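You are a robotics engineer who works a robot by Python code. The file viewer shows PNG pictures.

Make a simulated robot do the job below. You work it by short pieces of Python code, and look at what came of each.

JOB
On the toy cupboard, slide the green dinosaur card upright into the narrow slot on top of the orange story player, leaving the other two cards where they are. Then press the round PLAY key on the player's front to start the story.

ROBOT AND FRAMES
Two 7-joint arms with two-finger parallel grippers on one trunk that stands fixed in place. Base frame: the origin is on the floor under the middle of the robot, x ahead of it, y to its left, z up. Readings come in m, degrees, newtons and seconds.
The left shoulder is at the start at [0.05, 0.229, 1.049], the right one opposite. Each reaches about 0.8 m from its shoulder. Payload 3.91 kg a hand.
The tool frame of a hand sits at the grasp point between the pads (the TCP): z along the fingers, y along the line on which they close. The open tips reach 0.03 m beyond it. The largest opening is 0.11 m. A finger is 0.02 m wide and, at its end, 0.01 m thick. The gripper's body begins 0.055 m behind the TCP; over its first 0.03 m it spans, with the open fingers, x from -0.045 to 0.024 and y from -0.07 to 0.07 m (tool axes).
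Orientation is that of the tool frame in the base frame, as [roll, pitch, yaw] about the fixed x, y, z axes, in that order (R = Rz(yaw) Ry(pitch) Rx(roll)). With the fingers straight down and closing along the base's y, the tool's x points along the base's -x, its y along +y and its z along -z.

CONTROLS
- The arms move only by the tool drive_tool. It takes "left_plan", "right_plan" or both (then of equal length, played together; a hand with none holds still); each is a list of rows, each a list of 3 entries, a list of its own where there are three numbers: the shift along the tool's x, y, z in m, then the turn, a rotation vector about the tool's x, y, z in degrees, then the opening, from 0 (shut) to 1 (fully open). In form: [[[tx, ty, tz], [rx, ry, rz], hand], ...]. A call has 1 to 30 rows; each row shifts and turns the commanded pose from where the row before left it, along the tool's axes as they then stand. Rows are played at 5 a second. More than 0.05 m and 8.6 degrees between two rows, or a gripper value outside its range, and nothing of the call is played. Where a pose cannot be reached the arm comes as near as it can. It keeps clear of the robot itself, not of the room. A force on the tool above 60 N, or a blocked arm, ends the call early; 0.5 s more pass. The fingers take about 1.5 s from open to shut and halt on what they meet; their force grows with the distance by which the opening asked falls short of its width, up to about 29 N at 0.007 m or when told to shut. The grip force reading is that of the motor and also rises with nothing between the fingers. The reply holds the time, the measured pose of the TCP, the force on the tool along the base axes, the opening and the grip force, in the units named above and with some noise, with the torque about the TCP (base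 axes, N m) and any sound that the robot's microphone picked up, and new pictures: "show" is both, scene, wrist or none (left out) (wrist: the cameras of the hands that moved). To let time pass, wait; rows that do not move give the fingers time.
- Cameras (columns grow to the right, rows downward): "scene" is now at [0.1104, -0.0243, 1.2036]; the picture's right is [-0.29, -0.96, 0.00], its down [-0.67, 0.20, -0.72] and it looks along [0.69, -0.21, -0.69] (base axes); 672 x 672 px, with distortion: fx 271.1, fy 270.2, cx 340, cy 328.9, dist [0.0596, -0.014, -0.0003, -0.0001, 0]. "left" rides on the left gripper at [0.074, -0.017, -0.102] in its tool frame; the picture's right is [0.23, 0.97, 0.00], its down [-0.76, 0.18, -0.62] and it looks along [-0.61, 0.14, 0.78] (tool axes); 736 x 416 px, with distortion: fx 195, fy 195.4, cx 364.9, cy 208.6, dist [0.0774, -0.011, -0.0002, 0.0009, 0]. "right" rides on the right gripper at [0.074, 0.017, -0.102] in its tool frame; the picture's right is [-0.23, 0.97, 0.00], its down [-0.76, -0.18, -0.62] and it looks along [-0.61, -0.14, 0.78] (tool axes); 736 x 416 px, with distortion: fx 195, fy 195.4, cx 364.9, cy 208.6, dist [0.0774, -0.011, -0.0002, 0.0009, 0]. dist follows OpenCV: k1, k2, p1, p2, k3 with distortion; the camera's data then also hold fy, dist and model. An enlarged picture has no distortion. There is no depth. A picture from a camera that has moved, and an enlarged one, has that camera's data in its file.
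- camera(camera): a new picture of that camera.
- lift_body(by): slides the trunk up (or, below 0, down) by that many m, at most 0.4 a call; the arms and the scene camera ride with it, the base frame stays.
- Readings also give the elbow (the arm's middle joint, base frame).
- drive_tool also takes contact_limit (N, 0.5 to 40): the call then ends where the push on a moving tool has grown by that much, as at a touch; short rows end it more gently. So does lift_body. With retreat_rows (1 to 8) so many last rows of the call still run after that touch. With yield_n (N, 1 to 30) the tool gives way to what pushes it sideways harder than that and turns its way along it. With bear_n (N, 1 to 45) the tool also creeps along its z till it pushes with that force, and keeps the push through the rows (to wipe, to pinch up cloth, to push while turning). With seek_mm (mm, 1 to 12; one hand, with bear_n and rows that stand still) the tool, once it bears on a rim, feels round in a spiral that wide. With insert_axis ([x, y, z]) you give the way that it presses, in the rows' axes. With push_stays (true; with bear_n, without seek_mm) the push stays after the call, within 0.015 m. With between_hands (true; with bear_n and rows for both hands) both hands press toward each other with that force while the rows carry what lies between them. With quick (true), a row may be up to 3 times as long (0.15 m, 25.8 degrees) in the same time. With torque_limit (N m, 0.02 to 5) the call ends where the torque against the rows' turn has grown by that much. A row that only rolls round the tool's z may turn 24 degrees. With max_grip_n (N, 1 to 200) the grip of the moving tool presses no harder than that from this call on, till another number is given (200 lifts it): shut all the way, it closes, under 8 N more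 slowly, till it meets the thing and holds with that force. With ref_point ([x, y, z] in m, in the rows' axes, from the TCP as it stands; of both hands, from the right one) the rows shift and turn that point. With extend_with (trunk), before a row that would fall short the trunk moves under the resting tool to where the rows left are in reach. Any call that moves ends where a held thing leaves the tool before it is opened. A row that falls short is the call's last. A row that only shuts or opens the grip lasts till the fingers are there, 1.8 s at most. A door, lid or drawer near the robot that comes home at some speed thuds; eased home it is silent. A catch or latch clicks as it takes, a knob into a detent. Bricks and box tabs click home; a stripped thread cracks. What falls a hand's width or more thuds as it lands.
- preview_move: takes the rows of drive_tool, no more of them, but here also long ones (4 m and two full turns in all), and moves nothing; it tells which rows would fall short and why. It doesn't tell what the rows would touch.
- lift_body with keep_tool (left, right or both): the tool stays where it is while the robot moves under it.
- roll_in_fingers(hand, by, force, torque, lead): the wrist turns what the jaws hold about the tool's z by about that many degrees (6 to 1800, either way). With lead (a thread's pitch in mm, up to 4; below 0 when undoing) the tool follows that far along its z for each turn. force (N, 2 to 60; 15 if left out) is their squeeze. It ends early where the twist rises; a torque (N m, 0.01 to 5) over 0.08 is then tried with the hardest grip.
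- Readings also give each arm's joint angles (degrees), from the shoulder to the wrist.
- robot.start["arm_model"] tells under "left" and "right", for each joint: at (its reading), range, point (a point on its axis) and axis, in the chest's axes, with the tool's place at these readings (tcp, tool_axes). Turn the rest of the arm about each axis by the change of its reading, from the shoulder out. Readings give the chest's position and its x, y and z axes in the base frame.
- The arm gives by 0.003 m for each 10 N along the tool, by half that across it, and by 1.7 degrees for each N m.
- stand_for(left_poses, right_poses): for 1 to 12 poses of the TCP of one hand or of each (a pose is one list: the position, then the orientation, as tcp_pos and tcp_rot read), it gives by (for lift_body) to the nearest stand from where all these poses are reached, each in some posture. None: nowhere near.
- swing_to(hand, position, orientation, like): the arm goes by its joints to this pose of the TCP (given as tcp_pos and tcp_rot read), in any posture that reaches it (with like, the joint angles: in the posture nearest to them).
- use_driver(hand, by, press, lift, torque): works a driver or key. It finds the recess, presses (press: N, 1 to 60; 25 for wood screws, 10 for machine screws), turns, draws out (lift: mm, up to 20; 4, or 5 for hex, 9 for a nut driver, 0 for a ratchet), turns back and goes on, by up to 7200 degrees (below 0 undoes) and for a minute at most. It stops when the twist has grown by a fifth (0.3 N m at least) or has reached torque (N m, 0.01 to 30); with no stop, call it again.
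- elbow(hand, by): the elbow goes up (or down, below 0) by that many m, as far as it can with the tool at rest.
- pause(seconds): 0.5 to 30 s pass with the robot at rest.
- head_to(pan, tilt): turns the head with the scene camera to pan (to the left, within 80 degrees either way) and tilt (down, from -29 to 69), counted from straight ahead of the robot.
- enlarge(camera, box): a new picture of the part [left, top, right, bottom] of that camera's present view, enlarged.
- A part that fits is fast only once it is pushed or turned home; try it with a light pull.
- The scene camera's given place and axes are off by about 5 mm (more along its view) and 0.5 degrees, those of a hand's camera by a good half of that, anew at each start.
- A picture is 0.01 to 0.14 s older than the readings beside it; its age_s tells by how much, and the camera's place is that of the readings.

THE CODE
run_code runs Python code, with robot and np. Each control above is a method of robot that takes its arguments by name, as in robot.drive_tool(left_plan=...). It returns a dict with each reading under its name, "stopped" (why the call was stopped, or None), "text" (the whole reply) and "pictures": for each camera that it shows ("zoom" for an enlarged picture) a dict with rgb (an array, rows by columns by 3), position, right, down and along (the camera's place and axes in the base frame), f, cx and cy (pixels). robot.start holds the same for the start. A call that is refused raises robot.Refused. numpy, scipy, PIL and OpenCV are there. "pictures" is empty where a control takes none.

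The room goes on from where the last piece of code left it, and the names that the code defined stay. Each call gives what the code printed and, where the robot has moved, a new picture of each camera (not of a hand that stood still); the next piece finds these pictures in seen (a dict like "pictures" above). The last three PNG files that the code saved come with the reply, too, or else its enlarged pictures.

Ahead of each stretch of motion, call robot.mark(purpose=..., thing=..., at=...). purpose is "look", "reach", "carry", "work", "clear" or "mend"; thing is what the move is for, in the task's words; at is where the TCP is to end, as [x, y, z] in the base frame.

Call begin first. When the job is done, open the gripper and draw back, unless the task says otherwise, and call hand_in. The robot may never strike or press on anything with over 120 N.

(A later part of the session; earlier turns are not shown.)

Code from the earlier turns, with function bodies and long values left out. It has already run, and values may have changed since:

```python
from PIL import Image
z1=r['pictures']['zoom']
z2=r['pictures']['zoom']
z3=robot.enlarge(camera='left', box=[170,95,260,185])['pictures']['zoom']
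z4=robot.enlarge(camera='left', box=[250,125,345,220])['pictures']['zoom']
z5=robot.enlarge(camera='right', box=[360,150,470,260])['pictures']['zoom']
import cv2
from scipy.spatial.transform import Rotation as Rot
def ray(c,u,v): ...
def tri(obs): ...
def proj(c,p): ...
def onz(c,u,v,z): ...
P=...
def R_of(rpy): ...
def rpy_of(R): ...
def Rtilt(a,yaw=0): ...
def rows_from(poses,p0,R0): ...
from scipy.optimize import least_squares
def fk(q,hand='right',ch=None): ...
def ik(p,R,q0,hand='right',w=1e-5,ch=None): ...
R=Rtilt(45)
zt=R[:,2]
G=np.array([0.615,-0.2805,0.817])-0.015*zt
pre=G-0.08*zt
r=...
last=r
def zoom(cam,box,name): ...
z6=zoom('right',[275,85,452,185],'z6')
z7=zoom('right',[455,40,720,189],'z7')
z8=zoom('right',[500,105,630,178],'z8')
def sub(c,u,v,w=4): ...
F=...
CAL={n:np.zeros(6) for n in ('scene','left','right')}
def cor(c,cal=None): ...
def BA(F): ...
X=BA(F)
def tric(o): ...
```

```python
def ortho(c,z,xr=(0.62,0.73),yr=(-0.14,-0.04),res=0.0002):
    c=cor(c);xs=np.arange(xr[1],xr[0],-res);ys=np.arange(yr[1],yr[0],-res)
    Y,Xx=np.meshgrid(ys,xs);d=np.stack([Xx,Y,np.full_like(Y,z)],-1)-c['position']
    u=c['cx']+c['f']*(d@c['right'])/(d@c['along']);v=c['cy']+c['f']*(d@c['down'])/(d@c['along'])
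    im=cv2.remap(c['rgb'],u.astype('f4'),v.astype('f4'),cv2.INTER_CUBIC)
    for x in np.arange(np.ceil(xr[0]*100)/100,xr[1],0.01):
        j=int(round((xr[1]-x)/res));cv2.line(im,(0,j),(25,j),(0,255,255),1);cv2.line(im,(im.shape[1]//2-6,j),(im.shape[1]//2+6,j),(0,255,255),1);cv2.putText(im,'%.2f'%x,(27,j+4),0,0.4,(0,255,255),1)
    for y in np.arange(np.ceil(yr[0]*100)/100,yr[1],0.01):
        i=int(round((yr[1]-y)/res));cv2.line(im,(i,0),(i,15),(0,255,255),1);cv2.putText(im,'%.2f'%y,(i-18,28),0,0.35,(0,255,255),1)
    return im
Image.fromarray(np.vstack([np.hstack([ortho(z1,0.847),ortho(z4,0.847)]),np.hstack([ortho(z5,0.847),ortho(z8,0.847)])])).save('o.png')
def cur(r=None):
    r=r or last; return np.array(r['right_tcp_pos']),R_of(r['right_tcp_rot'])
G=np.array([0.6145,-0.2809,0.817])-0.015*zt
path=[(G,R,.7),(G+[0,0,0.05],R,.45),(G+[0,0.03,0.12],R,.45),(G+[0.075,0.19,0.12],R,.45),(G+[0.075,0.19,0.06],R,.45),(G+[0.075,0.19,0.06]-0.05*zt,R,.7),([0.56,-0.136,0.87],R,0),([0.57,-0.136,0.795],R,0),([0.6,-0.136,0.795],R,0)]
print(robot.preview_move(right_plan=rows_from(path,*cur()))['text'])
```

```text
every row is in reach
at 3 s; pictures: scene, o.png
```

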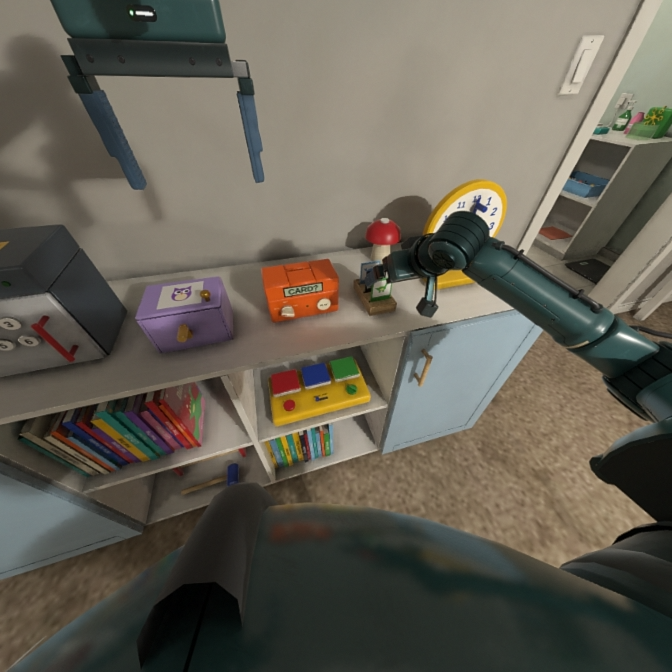

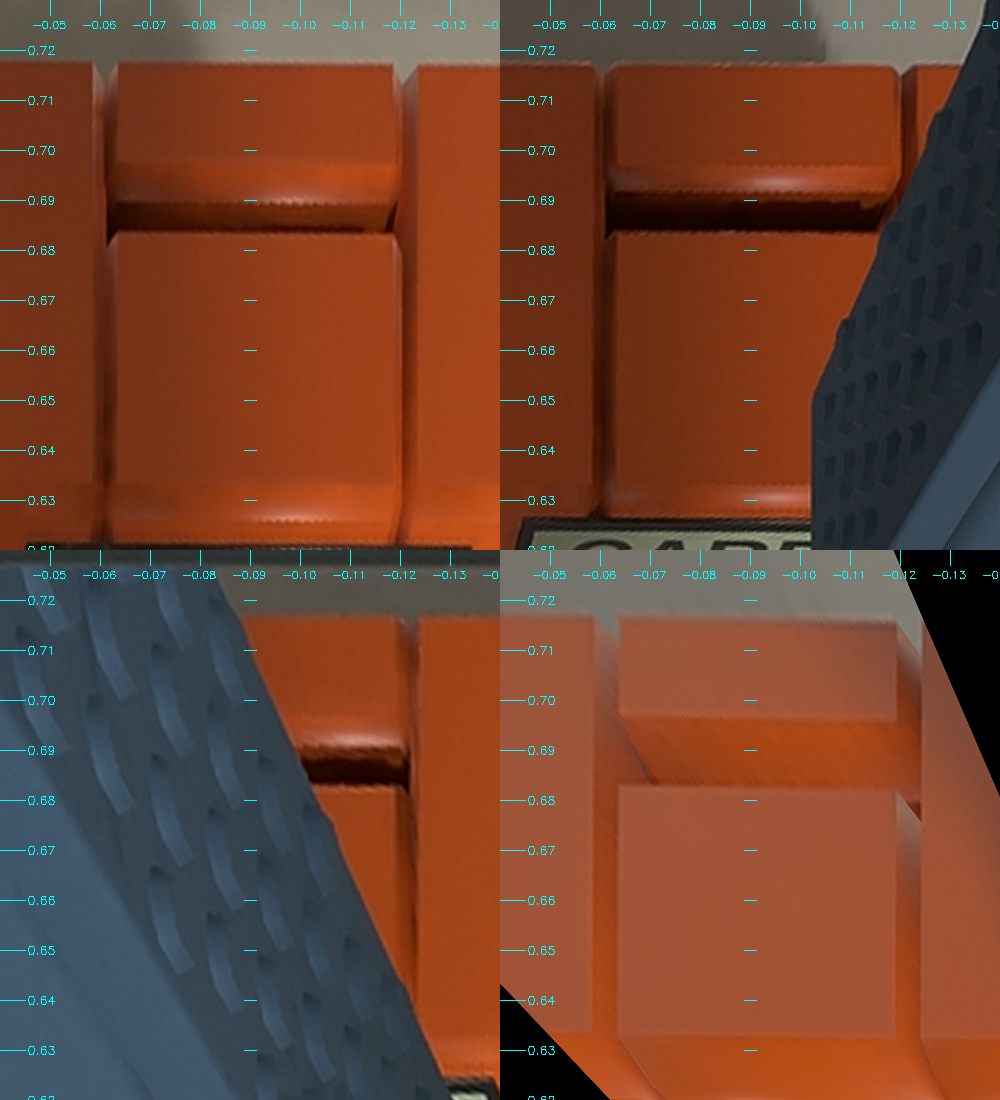

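```python
def ease(s): return s*s*(3-2*s)
def show(r):
    print('stopped:',r['stopped']);print('\n'.join(l for l in r['text'].split('\n') if not l.startswith(('left_','chest axes','head','trunk'))))
p,Rc=cur()
n=6
poses=[(p+(G-p)*ease((i+1)/n),R,1-(1-0.62)*(i+1)/n) for i in range(n)]
robot.mark(purpose='reach',thing='green dinosaur card',at=[float(v) for v in G])
last=robot.drive_tool(right_plan=rows_from(poses,p,Rc));show(last);print(G)
```

```text
stopped: None
time: 5.1
right_tcp_pos: [0.6056, -0.2791, 0.8273]
right_tcp_rot: [-180.0, 44.9, -179.9]
right_contact_force: [0.1, 0.4, -0.4]
right_ft_torque: [0.03, -0.01, 0.01]
right_width: 0.0677
right_grasp_force: 0.0
right_joint angles: [42.7, 42.5, -38.5, 97.3, 32.6, -69.3, 35.3]
right_elbow: [0.2191, -0.4314, 0.8855]
right joints allow a turn about the tool's z of: [200.0, -260.0]
chest position: [0.0006, 0.0008, 1.0495]
[ 0.6039 -0.2809  0.8276]
at 5 s; pictures: scene, right
```

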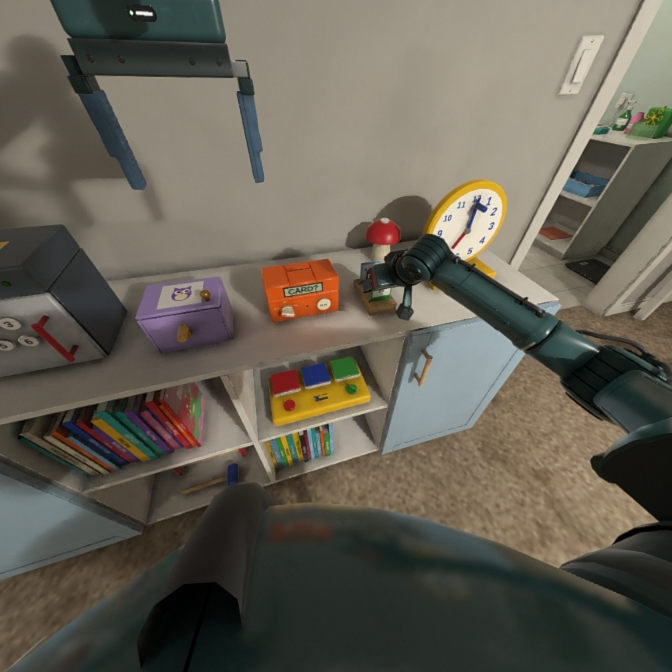

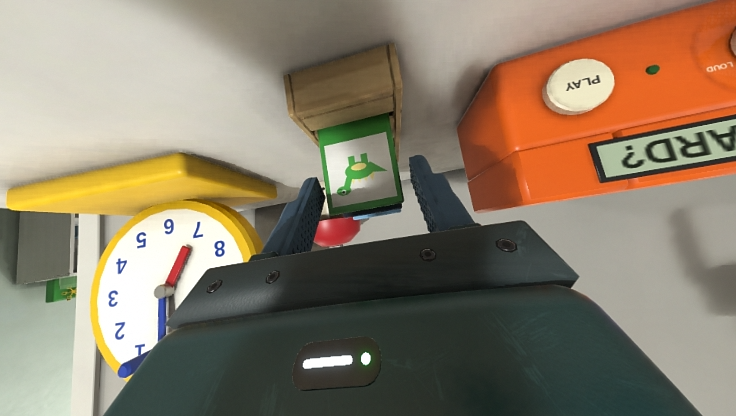

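```python
z9=zoom('right',[250,110,470,234],'z9');z9['cam']='right'
z10=zoom('left',[170,95,260,185],'z10');z10['cam']='left'
for n in ('lTL','lTR','lBL','lBR','eye'): print(n,proj(cor(z9),X[n]))
p,Rc=cur()
for s in (1,-1):
    for x in (0.01,-0.01): print(s,x,proj(cor(z9),p+Rc@[x,s*last['right_width']/2,0.03]))
```

```text
z9 {'position': array([ 0.4812, -0.2622,  0.8486]), 'right': array([0.1611, 0.9741, 0.1587]), 'down': array([ 0.1014, -0.1762,  0.9791]), 'along': array([ 0.9817, -0.1417, -0.1271]), 'f': 665.7, 'cx': 384.1, 'cy': 329.6, 'age_s': 0.016}
z10 {'position': array([0.4055, 0.0103, 1.2266]), 'right': array([-0.2265,  0.974 , -0.0001]), 'down': array([0.7622, 0.1773, 0.6226]), 'along': array([ 0.6064,  0.1409, -0.7826]), 'f': 934.8, 'cx': 1051.0, 'cy': 522.2, 'age_s': 0.029}
lTL [495.5175 290.921 ]
lTR [275.5164 331.5628]
lBL [456.0621  75.8347]
lBR [246.7181 124.1139]
eye [312.2972 278.9743]
1 0.01 [531.3603 155.0676]
1 -0.01 [539.4053 235.372 ]
-1 0.01 [230.0428 218.9279]
-1 -0.01 [260.0481 289.7132]
at 5 s; pictures: z9.png, z10.png
```

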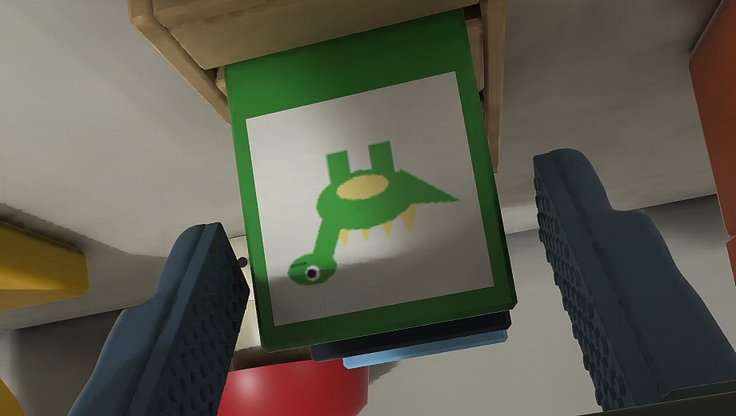

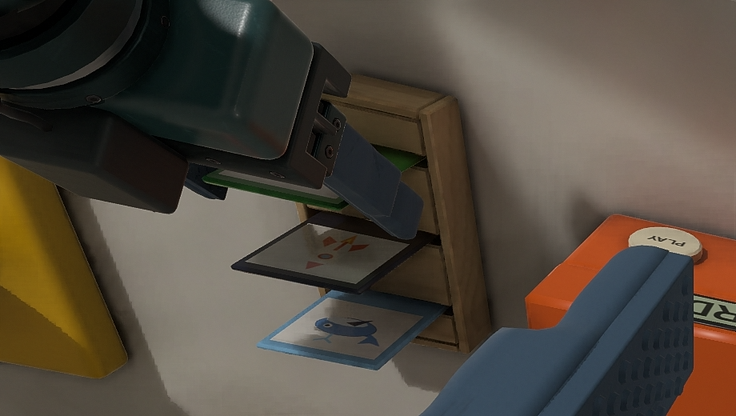

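```python
d=R.T@np.array([-0.001,-0.0018,0.0])
last=robot.drive_tool(right_plan=[[list(map(float,d)),[0,0,0],0.57],[[0,0,0],[0,0,0],0.0]],max_grip_n=15);show(last)
z11=zoom('right',[250,110,470,234],'z11');z11['cam']='right'
```

```text
stopped: None
time: 6.0
right_tcp_pos: [0.6031, -0.2799, 0.8274]
right_tcp_rot: [-180.0, 44.9, 180.0]
right_contact_force: [-0.3, 0.8, 0.8]
right_ft_torque: [0.0, 0.02, 0.01]
right_width: 0.0531
right_grasp_force: 12.5
right_joint angles: [42.4, 42.8, -38.4, 97.7, 32.7, -69.2, 35.4]
right_elbow: [0.2197, -0.4298, 0.8855]
right joints allow a turn about the tool's z of: [200.0, -260.0]
chest position: [0.0006, 0.0008, 1.0495]
z11 {'position': array([ 0.4794, -0.2623,  0.8483]), 'right': array([0.1594, 0.9739, 0.1616]), 'down': array([ 0.099 , -0.1786,  0.9789]), 'along': array([ 0.9823, -0.14  , -0.1249]), 'f': 665.7, 'cx': 384.1, 'cy': 329.6, 'age_s': 0.034}
at 6 s; pictures: scene, right, z11.png
```

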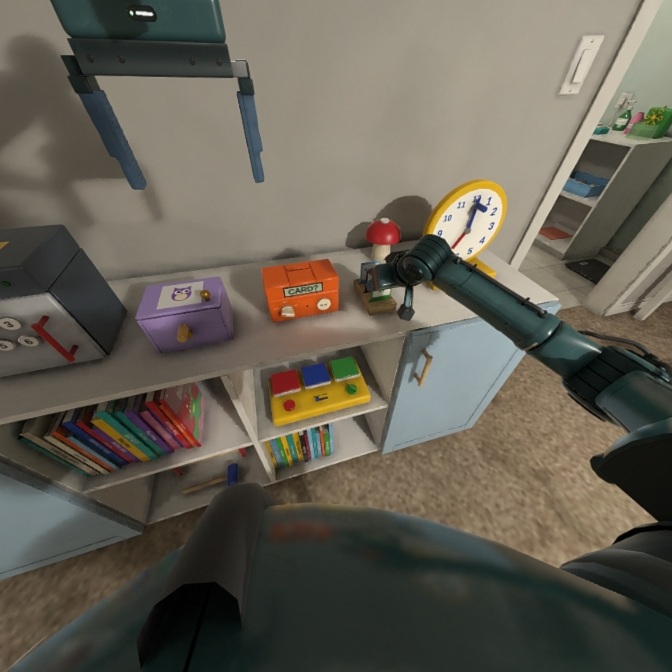

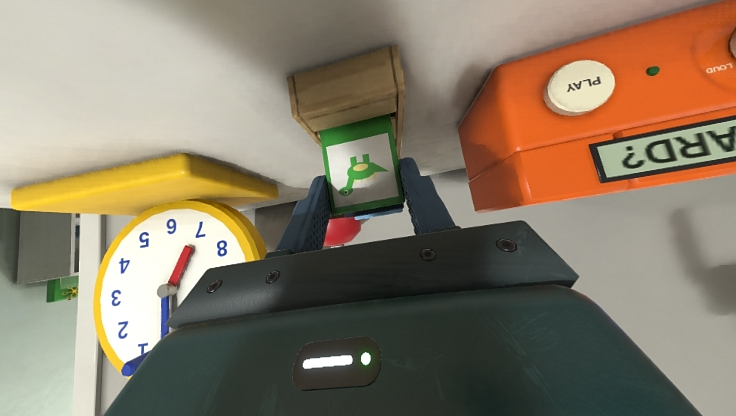

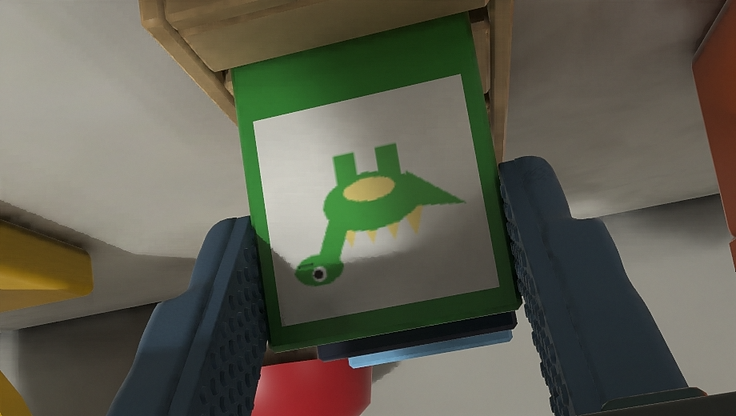

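```python
from scipy.interpolate import PchipInterpolator
def curve(wp,n):
    wp=np.array(wp,float);s=np.r_[0,np.cumsum(np.linalg.norm(np.diff(wp,axis=0),axis=1))]
    f=PchipInterpolator(s/s[-1],wp);return [f(ease((i+1)/n)) for i in range(n)]
Gm=cur()[0].copy()
wp=[[0,0,0],[0,0,0.045],[0,0.008,0.09],[0.008,0.045,0.127],[0.042,0.115,0.134],[0.070,0.175,0.127],[0.0753,0.189,0.116]]
pts=curve(wp,16)
rows=rows_from([(q,R,0.0) for q in pts],np.zeros(3),R)
print(robot.preview_move(right_plan=rows)['text'])
robot.mark(purpose='carry',thing='green dinosaur card',at=[float(v) for v in Gm+wp[-1]])
last=robot.drive_tool(right_plan=rows);show(last);print(Gm+wp[-1])
z12=zoom('right',[215,60,495,218],'z12');z12['cam']='right'
```

```text
every row is in reach
stopped: None
time: 9.5
right_tcp_pos: [0.6781, -0.0924, 0.9428]
right_tcp_rot: [-179.9, 45.0, -179.9]
right_contact_force: [0.8, -0.4, -0.4]
right_ft_torque: [0.01, 0.0, 0.02]
right_width: 0.053
right_grasp_force: 13.1
right_joint angles: [69.2, 11.5, -48.2, 73.3, 25.5, -82.8, 40.3]
right_elbow: [0.3422, -0.2769, 0.9532]
right joints allow a turn about the tool's z of: [160.0, -240.0]
chest position: [-0.0006, -0.0005, 1.0503]
[ 0.6784 -0.0909  0.9434]
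z12 {'position': array([ 0.5537, -0.0751,  0.9656]), 'right': array([0.1607, 0.9738, 0.1609]), 'down': array([ 0.0988, -0.1781,  0.9791]), 'along': array([ 0.982 , -0.1414, -0.1248]), 'f': 530.6, 'cx': 393.0, 'cy': 389.4, 'age_s': 0.039}
at 10 s; pictures: scene, right, z12.png
```

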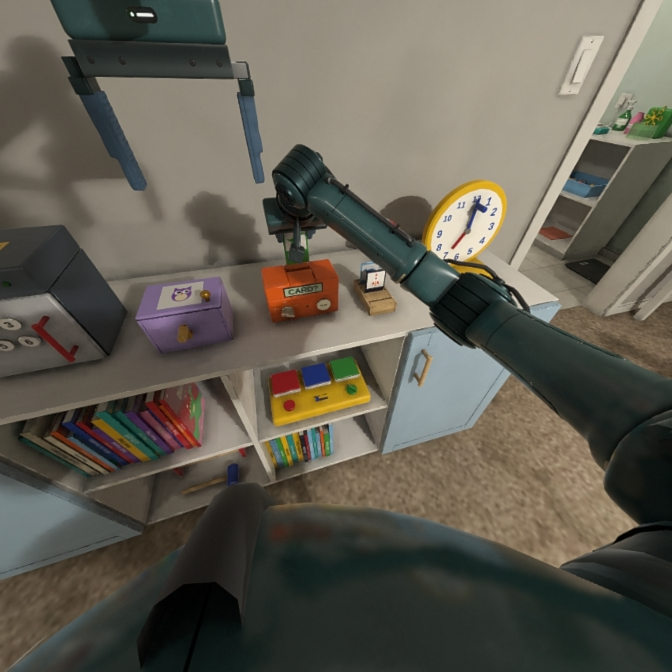

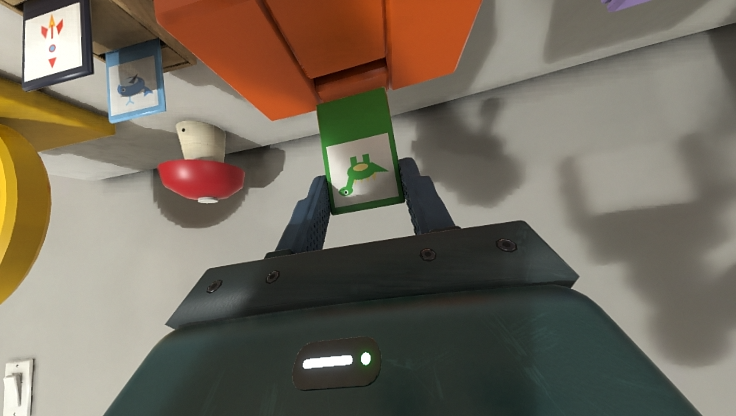

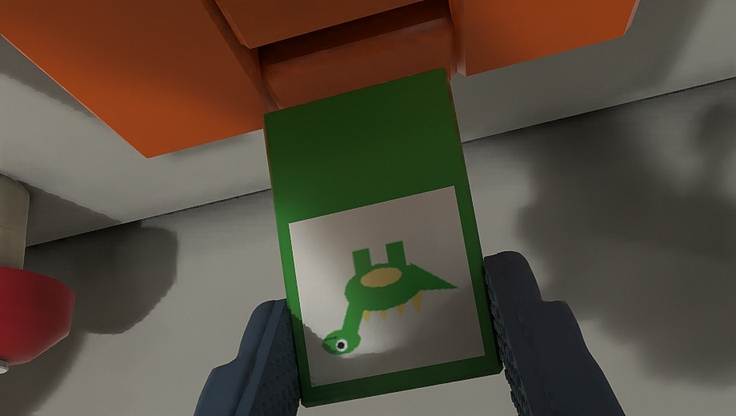

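```python
z13=zoom('scene',[250,205,362,317],'z13');z13['cam']='scene'
z14=zoom('right',[280,50,420,129],'z14');z14['cam']='right'
c=cor(z12)
obj=np.array([[0,0.023,0.023],[0,-0.023,0.023],[0,0.023,-0.023],[0,-0.023,-0.023]])
def fitcard(z,uv,x0):
    c=cor(z);uv=[sub(z,*q)[1:] for q in uv]
    s=least_squares(lambda x:np.concatenate([proj(c,x[:3]+Rot.from_rotvec(x[3:]).apply(o))-q for o,q in zip(obj,uv)]),np.r_[x0,0,0,0],x_scale=1e-3)
    print(s.x[:3],np.degrees(s.x[3:]),s.fun);return s.x
fitcard(z11,[(499,287),(282,326),(460,73),(253,121)],[0.613,-0.28,0.8])
xc=fitcard(z12,[(484,355),(312,385),(454,185),(289,223)],[0.688,-0.09,0.92])
nrm=Rot.from_rotvec(xc[3:]).apply([1,0,0])
for u,v in ((445,67),(263,114)):
    o,d=ray(c,u,v);print('card bottom',o+d*((xc[:3]-o)@nrm)/(d@nrm))
for u,v in ((248,48),(425,0),(147,158),(627,33),(467,75)): print('top',onz(c,u,v,0.847))
Image.fromarray(np.hstack([ortho(z13,0.847),ortho(z14,0.847)])).save('o.png')
```

```text
z13 {'position': array([ 0.1105, -0.0243,  1.2044]), 'right': array([-0.2871, -0.9579,  0.    ]), 'down': array([-0.6655,  0.1994, -0.7193]), 'along': array([ 0.689 , -0.2066, -0.6947]), 'f': 1634.6, 'cx': 539.3, 'cy': 742.0, 'age_s': 0.049}
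z14 {'position': array([ 0.5537, -0.0751,  0.9656]), 'right': array([0.1607, 0.9738, 0.1609]), 'down': array([ 0.0988, -0.1781,  0.9791]), 'along': array([ 0.982 , -0.1414, -0.1248]), 'f': 1047.9, 'cx': 445.6, 'cy': 823.7, 'age_s': 0.039}
[ 0.6132 -0.2798  0.8031] [0.1672 0.3425 0.0529] [ 0.0322 -0.0088 -0.0278  0.1055 -0.1284  0.0166  0.1282 -0.1173]
[ 0.6873 -0.0928  0.9204] [ 0.1657  0.2117 -0.0475] [-0.0152 -0.0052  0.0084 -0.0189  0.04   -0.0025 -0.034   0.0279]
card bottom [ 0.6872 -0.0661  0.8641]
card bottom [ 0.6871 -0.1184  0.8637]
top [ 0.682  -0.1184  0.847 ]
top [ 0.6828 -0.0683  0.847 ]
top [ 0.7158 -0.1722  0.847 ]
top [ 0.7162 -0.0074  0.847 ]
top [ 0.7162 -0.0577  0.847 ]
at 10 s; pictures: z13.png, z14.png, o.png
```

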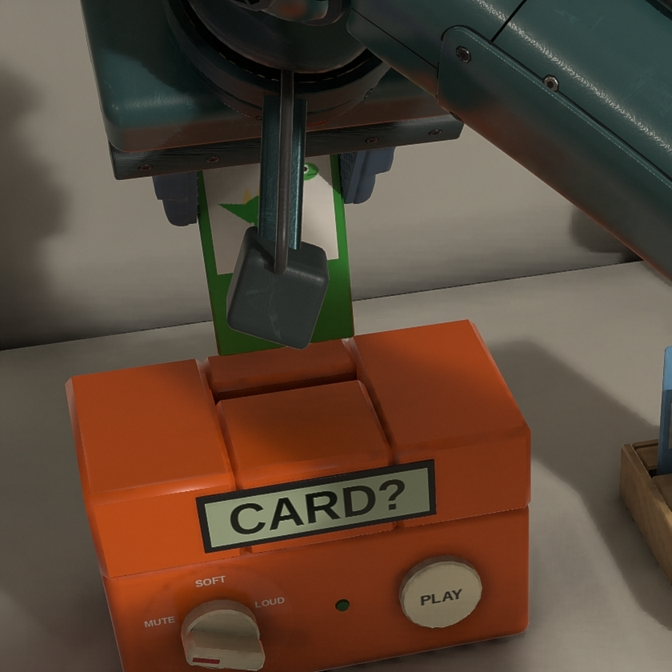

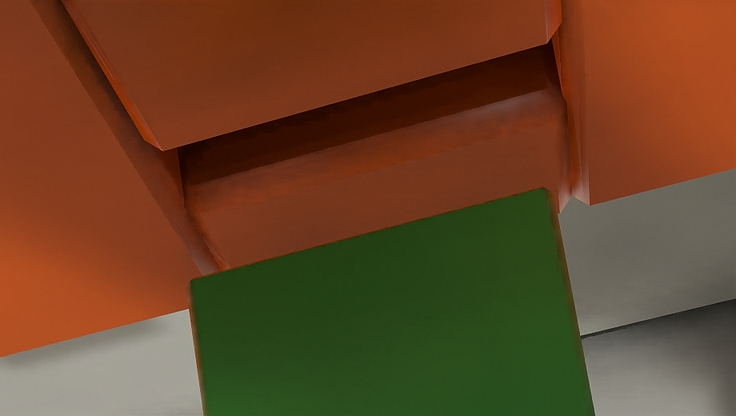

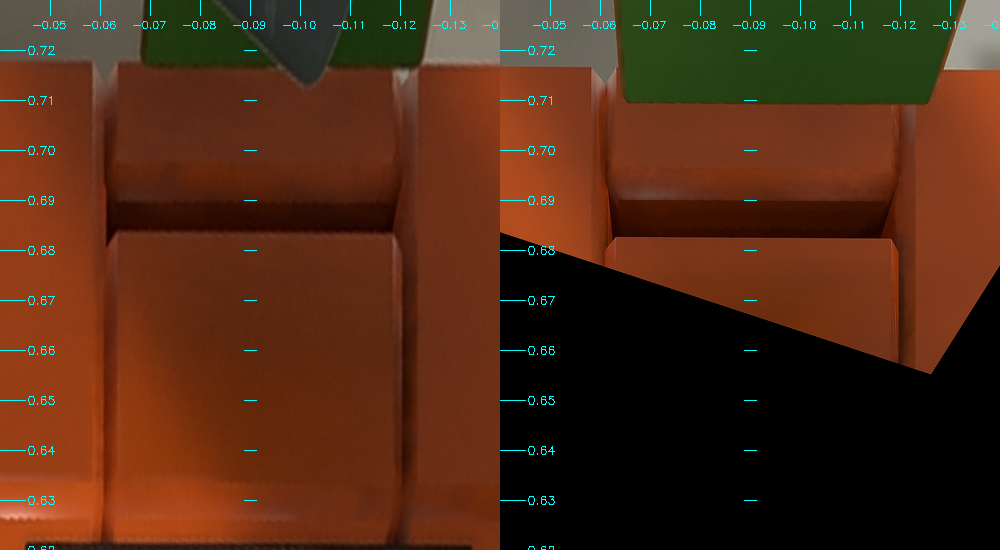

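```python
steps=[[0.0002,0.0009,-0.004],[0.0002,0.0009,-0.0048]]+[[0,0,-0.0048]]*7+[[0,0,-0.003]]*2+[[0,0,-0.0016]]*7
print(np.sum(steps,0))
rows=[[list(map(float,R.T@np.array(s))),[0,0,0],0.0] for s in steps]
robot.mark(purpose='carry',thing='green dinosaur card into the slot of the story player',at=[0.6785,-0.0906,0.891])
last=robot.drive_tool(right_plan=rows,contact_limit=5);show(last)
z15=zoom('scene',[250,215,362,327],'z15');z15['cam']='scene'
z16=zoom('right',[215,60,495,218],'z16');z16['cam']='right'
```

```text
[ 0.0004  0.0018 -0.0596]
stopped: stopped in row 16 (right hand): the force on the tool changed by as much as was asked; the commanded pose now lies on the row's line, as far along as the tool got
time: 13.1
right_tcp_pos: [0.6777, -0.0914, 0.8924]
right_tcp_rot: [180.0, 44.9, -180.0]
right_contact_force: [0.4, -0.4, 0.5]
right_ft_torque: [0.01, 0.04, 0.0]
right_width: 0.053
right_grasp_force: 13.2
right_joint angles: [64.9, 12.5, -51.0, 73.1, 23.7, -77.7, 42.7]
right_elbow: [0.3335, -0.2819, 0.9298]
right joints allow a turn about the tool's z of: [160.0, -240.0]
chest position: [0.0002, 0.0003, 1.0494]
stopped in row 16 (right hand): the force on the tool changed by as much as was asked; the commanded pose now lies on the row's line, as far along as the tool got
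z15 {'position': array([ 0.1103, -0.0243,  1.2035]), 'right': array([-0.2871, -0.9579,  0.    ]), 'down': array([-0.6654,  0.1995, -0.7194]), 'along': array([ 0.6891, -0.2065, -0.6946]), 'f': 1634.6, 'cx': 539.3, 'cy': 682.5, 'age_s': 0.041}
z16 {'position': array([ 0.5533, -0.0726,  0.9136]), 'right': array([0.1603, 0.974 , 0.1596]), 'down': array([ 0.0974, -0.1764,  0.9795]), 'along': array([ 0.9822, -0.1415, -0.123 ]), 'f': 530.6, 'cx': 393.0, 'cy': 389.4, 'age_s': 0.031}
at 13 s; pictures: scene, right, z15.png, z16.png
```

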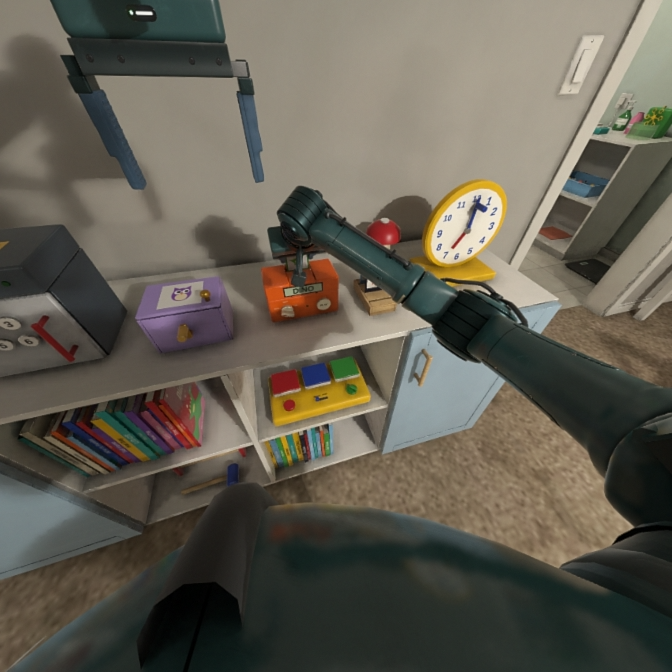

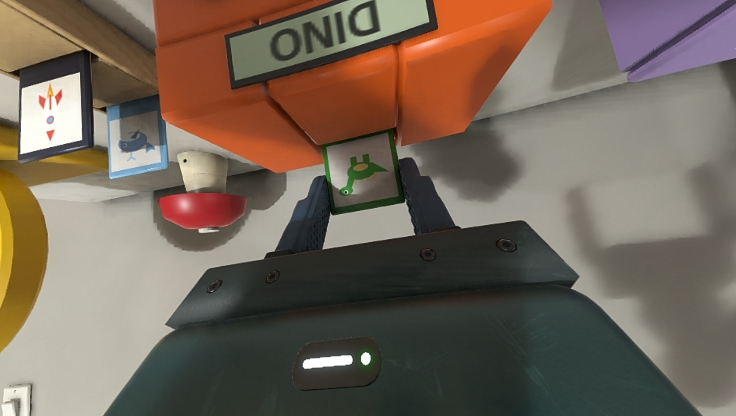

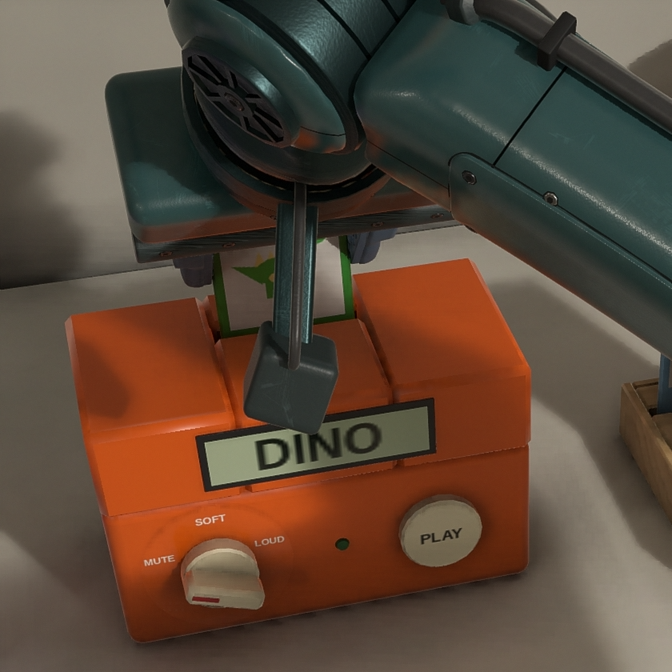

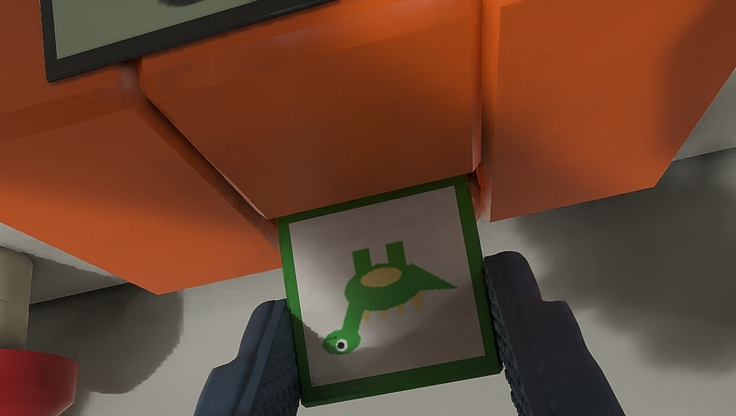

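```python
p,Rc=cur()
a=np.array([0.625,p[1],0.90])
poses=[(p,R,0.66)]+[(q,R,0.66) for q in curve([p,a],4)]
wp=[a,[0.592,-0.103,0.888],[0.568,-0.126,0.84],[0.570,-0.1345,0.802],[0.579,-0.1356,0.7925]]
pts=curve(wp,10)
poses2=[(q,R,max(0,0.66*(1-(i+1)/6))) for i,q in enumerate(pts)]
print(robot.preview_move(right_plan=rows_from(poses+poses2,p,R))['text'])
robot.mark(purpose='clear',thing='green dinosaur card',at=[float(v) for v in a])
last=robot.drive_tool(right_plan=rows_from(poses,p,R));show(last)
if last['stopped'] is None and last['right_width']>0.065:
    robot.mark(purpose='reach',thing='round PLAY key',at=wp[-1])
    last=robot.drive_tool(right_plan=rows_from(poses2,a,R));show(last)
z17=zoom('right',[270,100,480,218],'z17');z17['cam']='right'
z18=zoom('scene',[250,215,362,327],'z18');z18['cam']='scene'
```

```text
every row is in reach
stopped: None
time: 15.0
right_tcp_pos: [0.6268, -0.0887, 0.8992]
right_tcp_rot: [180.0, 44.9, 179.9]
right_contact_force: [0.6, -1.2, 0.5]
right_ft_torque: [0.0, -0.01, 0.02]
right_width: 0.0723
right_grasp_force: 0.0
right_joint angles: [60.7, 16.8, -50.5, 88.7, 22.8, -86.4, 47.2]
right_elbow: [0.3187, -0.305, 0.9152]
right joints allow a turn about the tool's z of: [160.0, -260.0]
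chest position: [0.0003, 0.0003, 1.0494]
stopped: None
time: 17.4
right_tcp_pos: [0.5802, -0.1353, 0.7919]
right_tcp_rot: [179.8, 45.0, 179.9]
right_contact_force: [0.1, -0.5, 0.0]
right_ft_torque: [0.02, 0.02, -0.03]
right_width: 0.017
right_grasp_force: 0.1
right_joint angles: [44.8, 27.6, -52.6, 99.2, 16.7, -77.0, 52.2]
right_elbow: [0.2593, -0.3587, 0.8577]
right joints allow a turn about the tool's z of: [150.0, -290.0]
chest position: [-0.0001, -0.0009, 1.0493]
z17 {'position': array([ 0.4566, -0.1178,  0.8112]), 'right': array([0.1611, 0.9732, 0.1643]), 'down': array([ 0.0981, -0.1814,  0.9785]), 'along': array([ 0.9821, -0.1416, -0.1247]), 'f': 698.2, 'cx': 334.4, 'cy': 380.9, 'age_s': 0.044}
z18 {'position': array([ 0.1104, -0.0243,  1.2042]), 'right': array([-0.2871, -0.9579,  0.    ]), 'down': array([-0.6654,  0.1995, -0.7193]), 'along': array([ 0.689 , -0.2065, -0.6947]), 'f': 1634.6, 'cx': 539.3, 'cy': 682.5, 'age_s': 0.022}
at 18 s; pictures: scene, right, z17.png, z18.png
```

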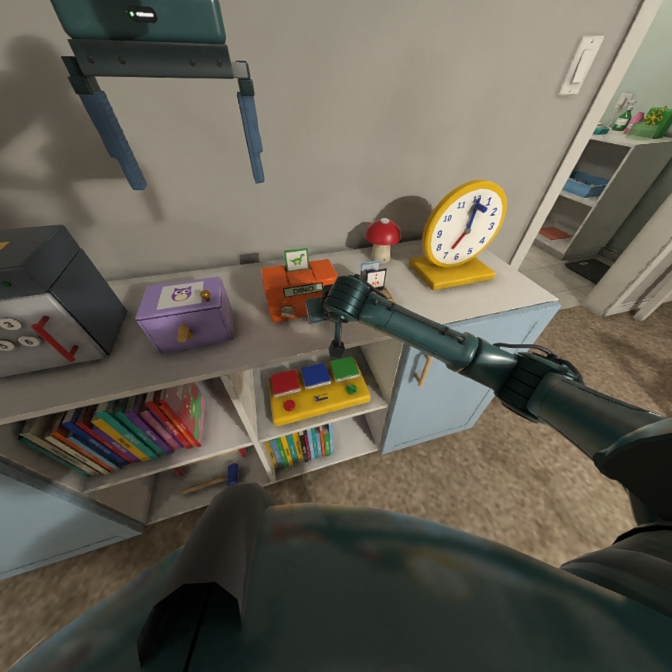

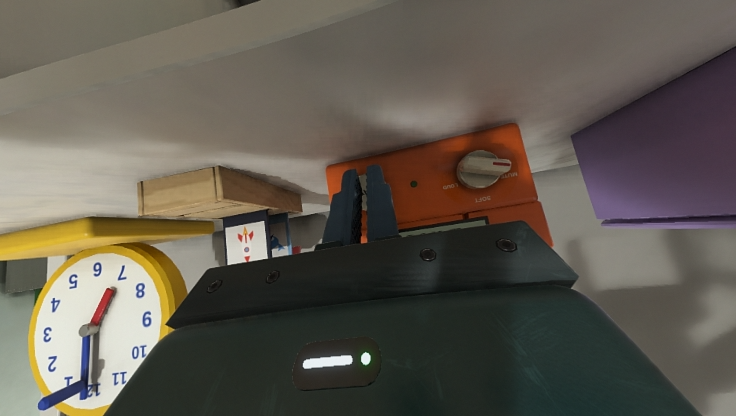

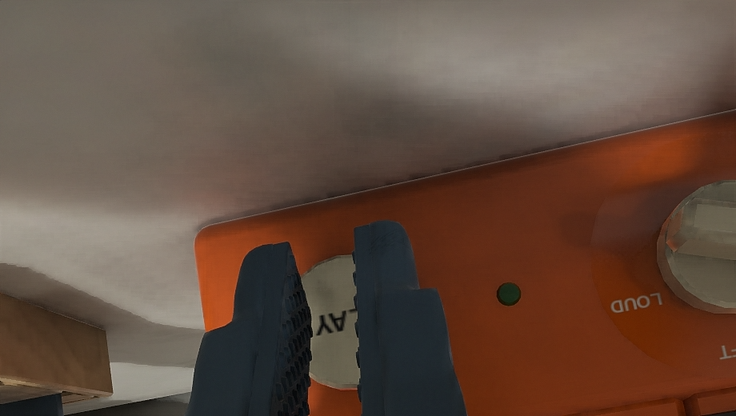

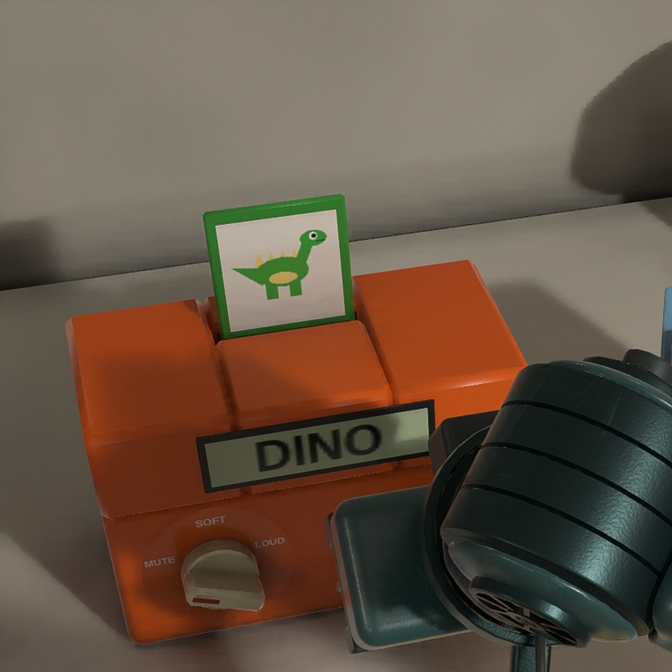

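```python
z19=zoom('right',[270,100,480,218],'z19');z19['cam']='right'
print(tric([(z1,441,476),(z4,303,105),(z7,187,89)]))
print(proj(cor(z17),X['led']))
```

```text
z19 {'position': array([ 0.4565, -0.1177,  0.8113]), 'right': array([0.161 , 0.9732, 0.1644]), 'down': array([ 0.0979, -0.1815,  0.9785]), 'along': array([ 0.9821, -0.1415, -0.1245]), 'f': 698.2, 'cx': 334.4, 'cy': 380.9, 'age_s': 0.045}
(array([ 0.6234, -0.1352,  0.7786]), array([0.0003, 0.0006, 0.0003]))
[513.3853 303.2844]
at 18 s; pictures: z19.png
```

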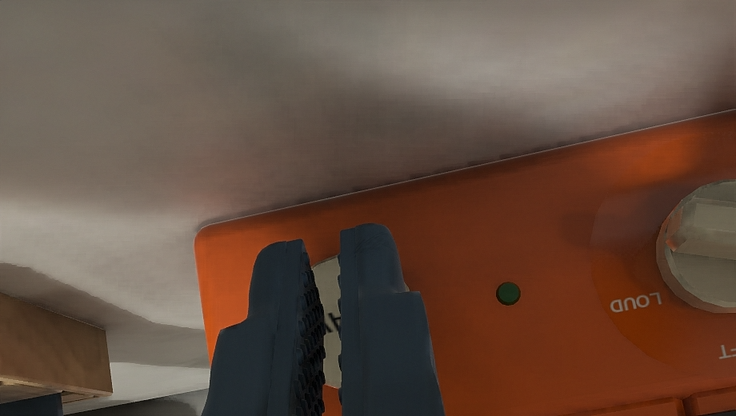

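```python
steps=[[0.003,0,0]]*4+[[0.0015,0,0]]*8+[[-0.008,0,0.0],[-0.016,0,0.004],[-0.012,0,0.008]]
rows=[[list(map(float,R.T@np.array(s))),[0,0,0],0.0] for s in steps]
robot.mark(purpose='work',thing='round PLAY key',at=[0.600,-0.1353,0.792])
last=robot.drive_tool(right_plan=rows,contact_limit=6,retreat_rows=3);show(last)
z20=zoom('right',[270,100,560,263],'z20');z20['cam']='right'
z21=zoom('scene',[250,215,362,327],'z21');z21['cam']='scene'
```

```text
stopped: None
time: 22.2
right_tcp_pos: [0.5683, -0.1339, 0.8046]
right_tcp_rot: [179.9, 45.0, 179.9]
right_contact_force: [-0.2, 0.2, -0.1]
right_ft_torque: [0.04, -0.01, 0.04]
right_width: 0.001
right_grasp_force: 0.0
right_joint angles: [45.3, 28.9, -52.7, 103.1, 17.6, -79.9, 53.3]
right_elbow: [0.256, -0.3667, 0.8597]
right joints allow a turn about the tool's z of: [150.0, -290.0]
chest position: [-0.0004, -0.0006, 1.0494]
heard: click, click
z20 {'position': array([ 0.4445, -0.1156,  0.8264]), 'right': array([0.1603, 0.9736, 0.1626]), 'down': array([ 0.0978, -0.1795,  0.9789]), 'along': array([ 0.9822, -0.141 , -0.124 ]), 'f': 509.3, 'cx': 250.1, 'cy': 275.6, 'age_s': 0.028}
z21 {'position': array([ 0.1104, -0.0243,  1.2036]), 'right': array([-0.2871, -0.9579,  0.    ]), 'down': array([-0.6654,  0.1995, -0.7193]), 'along': array([ 0.689 , -0.2065, -0.6947]), 'f': 1634.6, 'cx': 539.3, 'cy': 682.5, 'age_s': 0.038}
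at 22 s; pictures: scene, right, z20.png, z21.png
```

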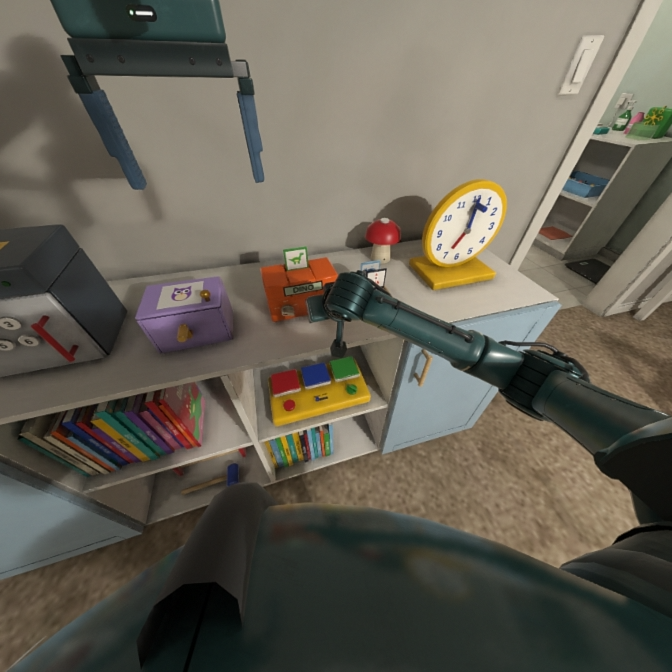

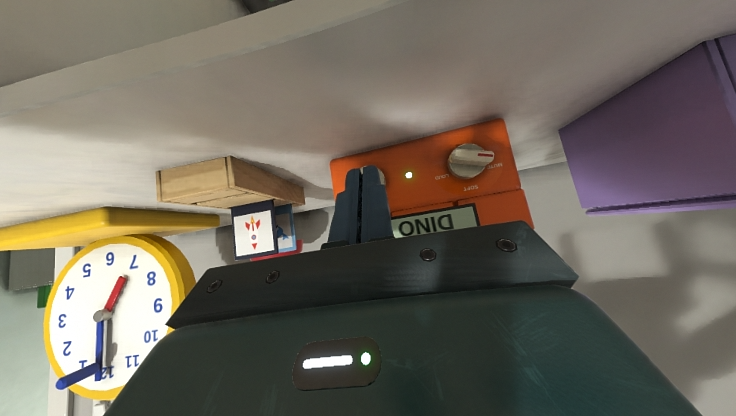

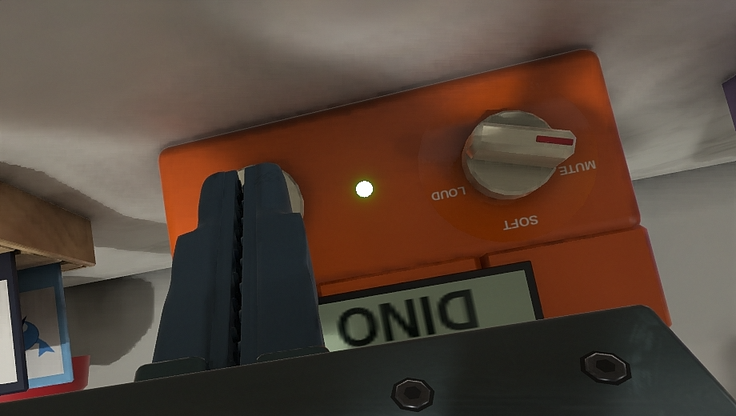

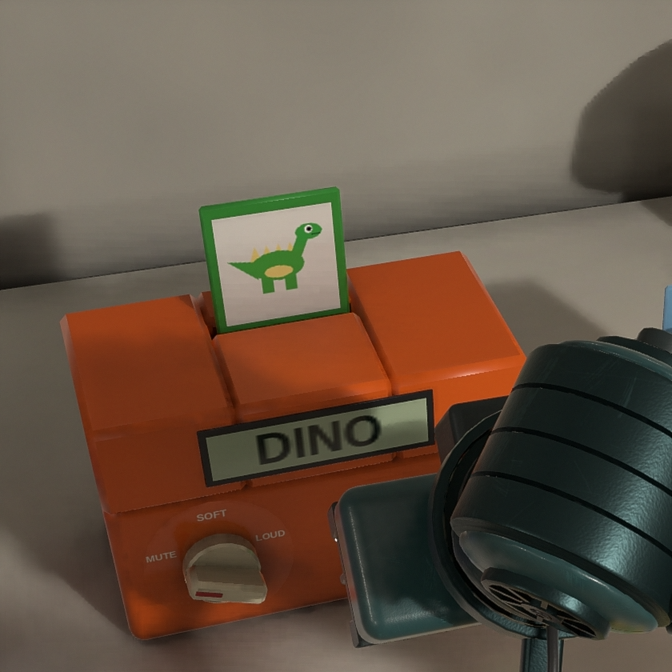

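```python
p,Rc=cur()
e=np.array([0.49,-0.23,0.93])
pts=curve([p,[0.53,-0.16,0.855],e],9)
rows=rows_from([(q,R,min(1,(i+1)/5)) for i,q in enumerate(pts)],p,R)
print(robot.preview_move(right_plan=rows)['text'])
robot.mark(purpose='clear',thing='round PLAY key',at=[float(v) for v in e])
last=robot.drive_tool(right_plan=rows);show(last)
z22=zoom('scene',[250,205,410,365],'z22');z22['cam']='scene'
z23=zoom('left',[170,95,260,185],'z23');z23['cam']='left'
a0,b0=onz(cor(z18),70,318,0.847),onz(cor(z18),472,260,0.847)
a1,b1=onz(cor(z21),65,313,0.847),onz(cor(z21),462,251,0.847)
print(a1-a0,b1-b0,np.degrees(np.arctan2(*(b1-a1)[[1,0]])-np.arctan2(*(b0-a0)[[1,0]])))
```

```text
every row is in reach
stopped: None
time: 24.3
right_tcp_pos: [0.4902, -0.2297, 0.9316]
right_tcp_rot: [-180.0, 45.1, -179.8]
right_contact_force: [0.3, 0.4, -0.5]
right_ft_torque: [0.02, 0.0, -0.05]
right_width: 0.11
right_grasp_force: 0.0
right_joint angles: [47.3, 48.5, -36.1, 127.5, 39.0, -94.4, 50.0]
right_elbow: [0.2143, -0.4544, 0.9159]
right joints allow a turn about the tool's z of: [190.0, -240.0]
chest position: [-0.0004, -0.0006, 1.0495]
z22 {'position': array([ 0.1104, -0.0243,  1.2037]), 'right': array([-0.2871, -0.9579,  0.    ]), 'down': array([-0.6654,  0.1995, -0.7193]), 'along': array([ 0.689 , -0.2065, -0.6947]), 'f': 1145.4, 'cx': 377.6, 'cy': 518.9, 'age_s': 0.038}
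z23 {'position': array([0.4055, 0.0103, 1.2266]), 'right': array([-0.2265,  0.974 , -0.0001]), 'down': array([0.7623, 0.1773, 0.6225]), 'along': array([ 0.6063,  0.1408, -0.7827]), 'f': 934.8, 'cx': 1051.0, 'cy': 522.2, 'age_s': 0.04}
[0.0033 0.0016 0.    ] [0.0074 0.0024 0.    ] 1.3988645407978177
at 24 s; pictures: scene, right, z22.png, z23.png
```

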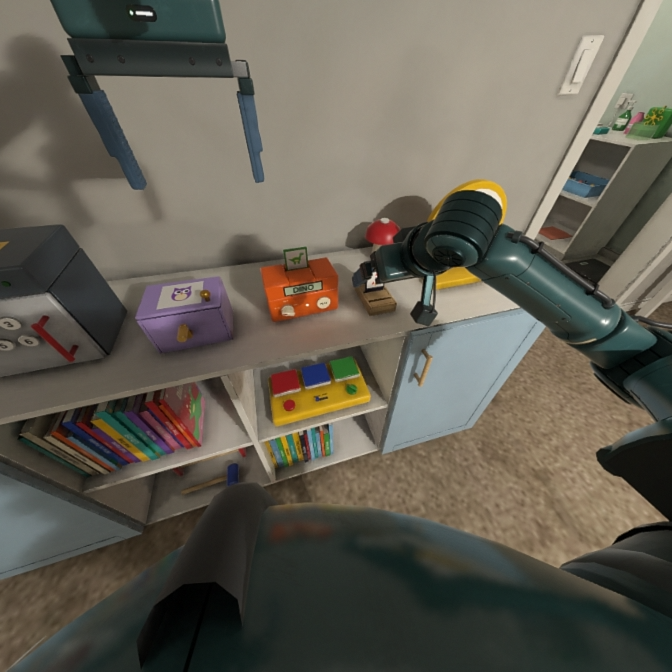

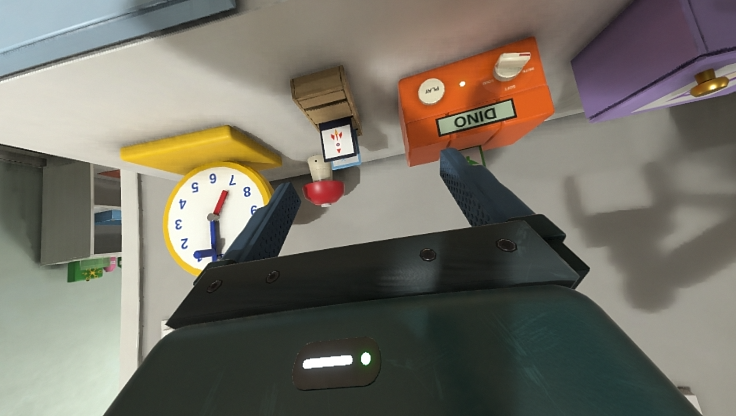

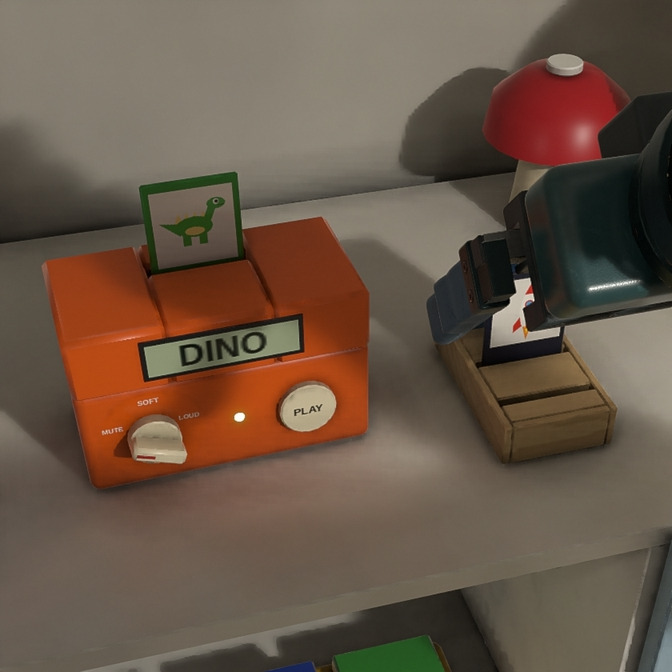

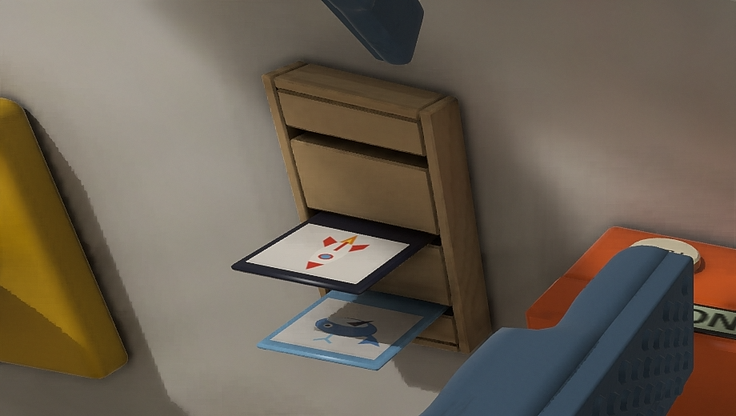

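Request:
hand_in()

```text
Handed in.
```

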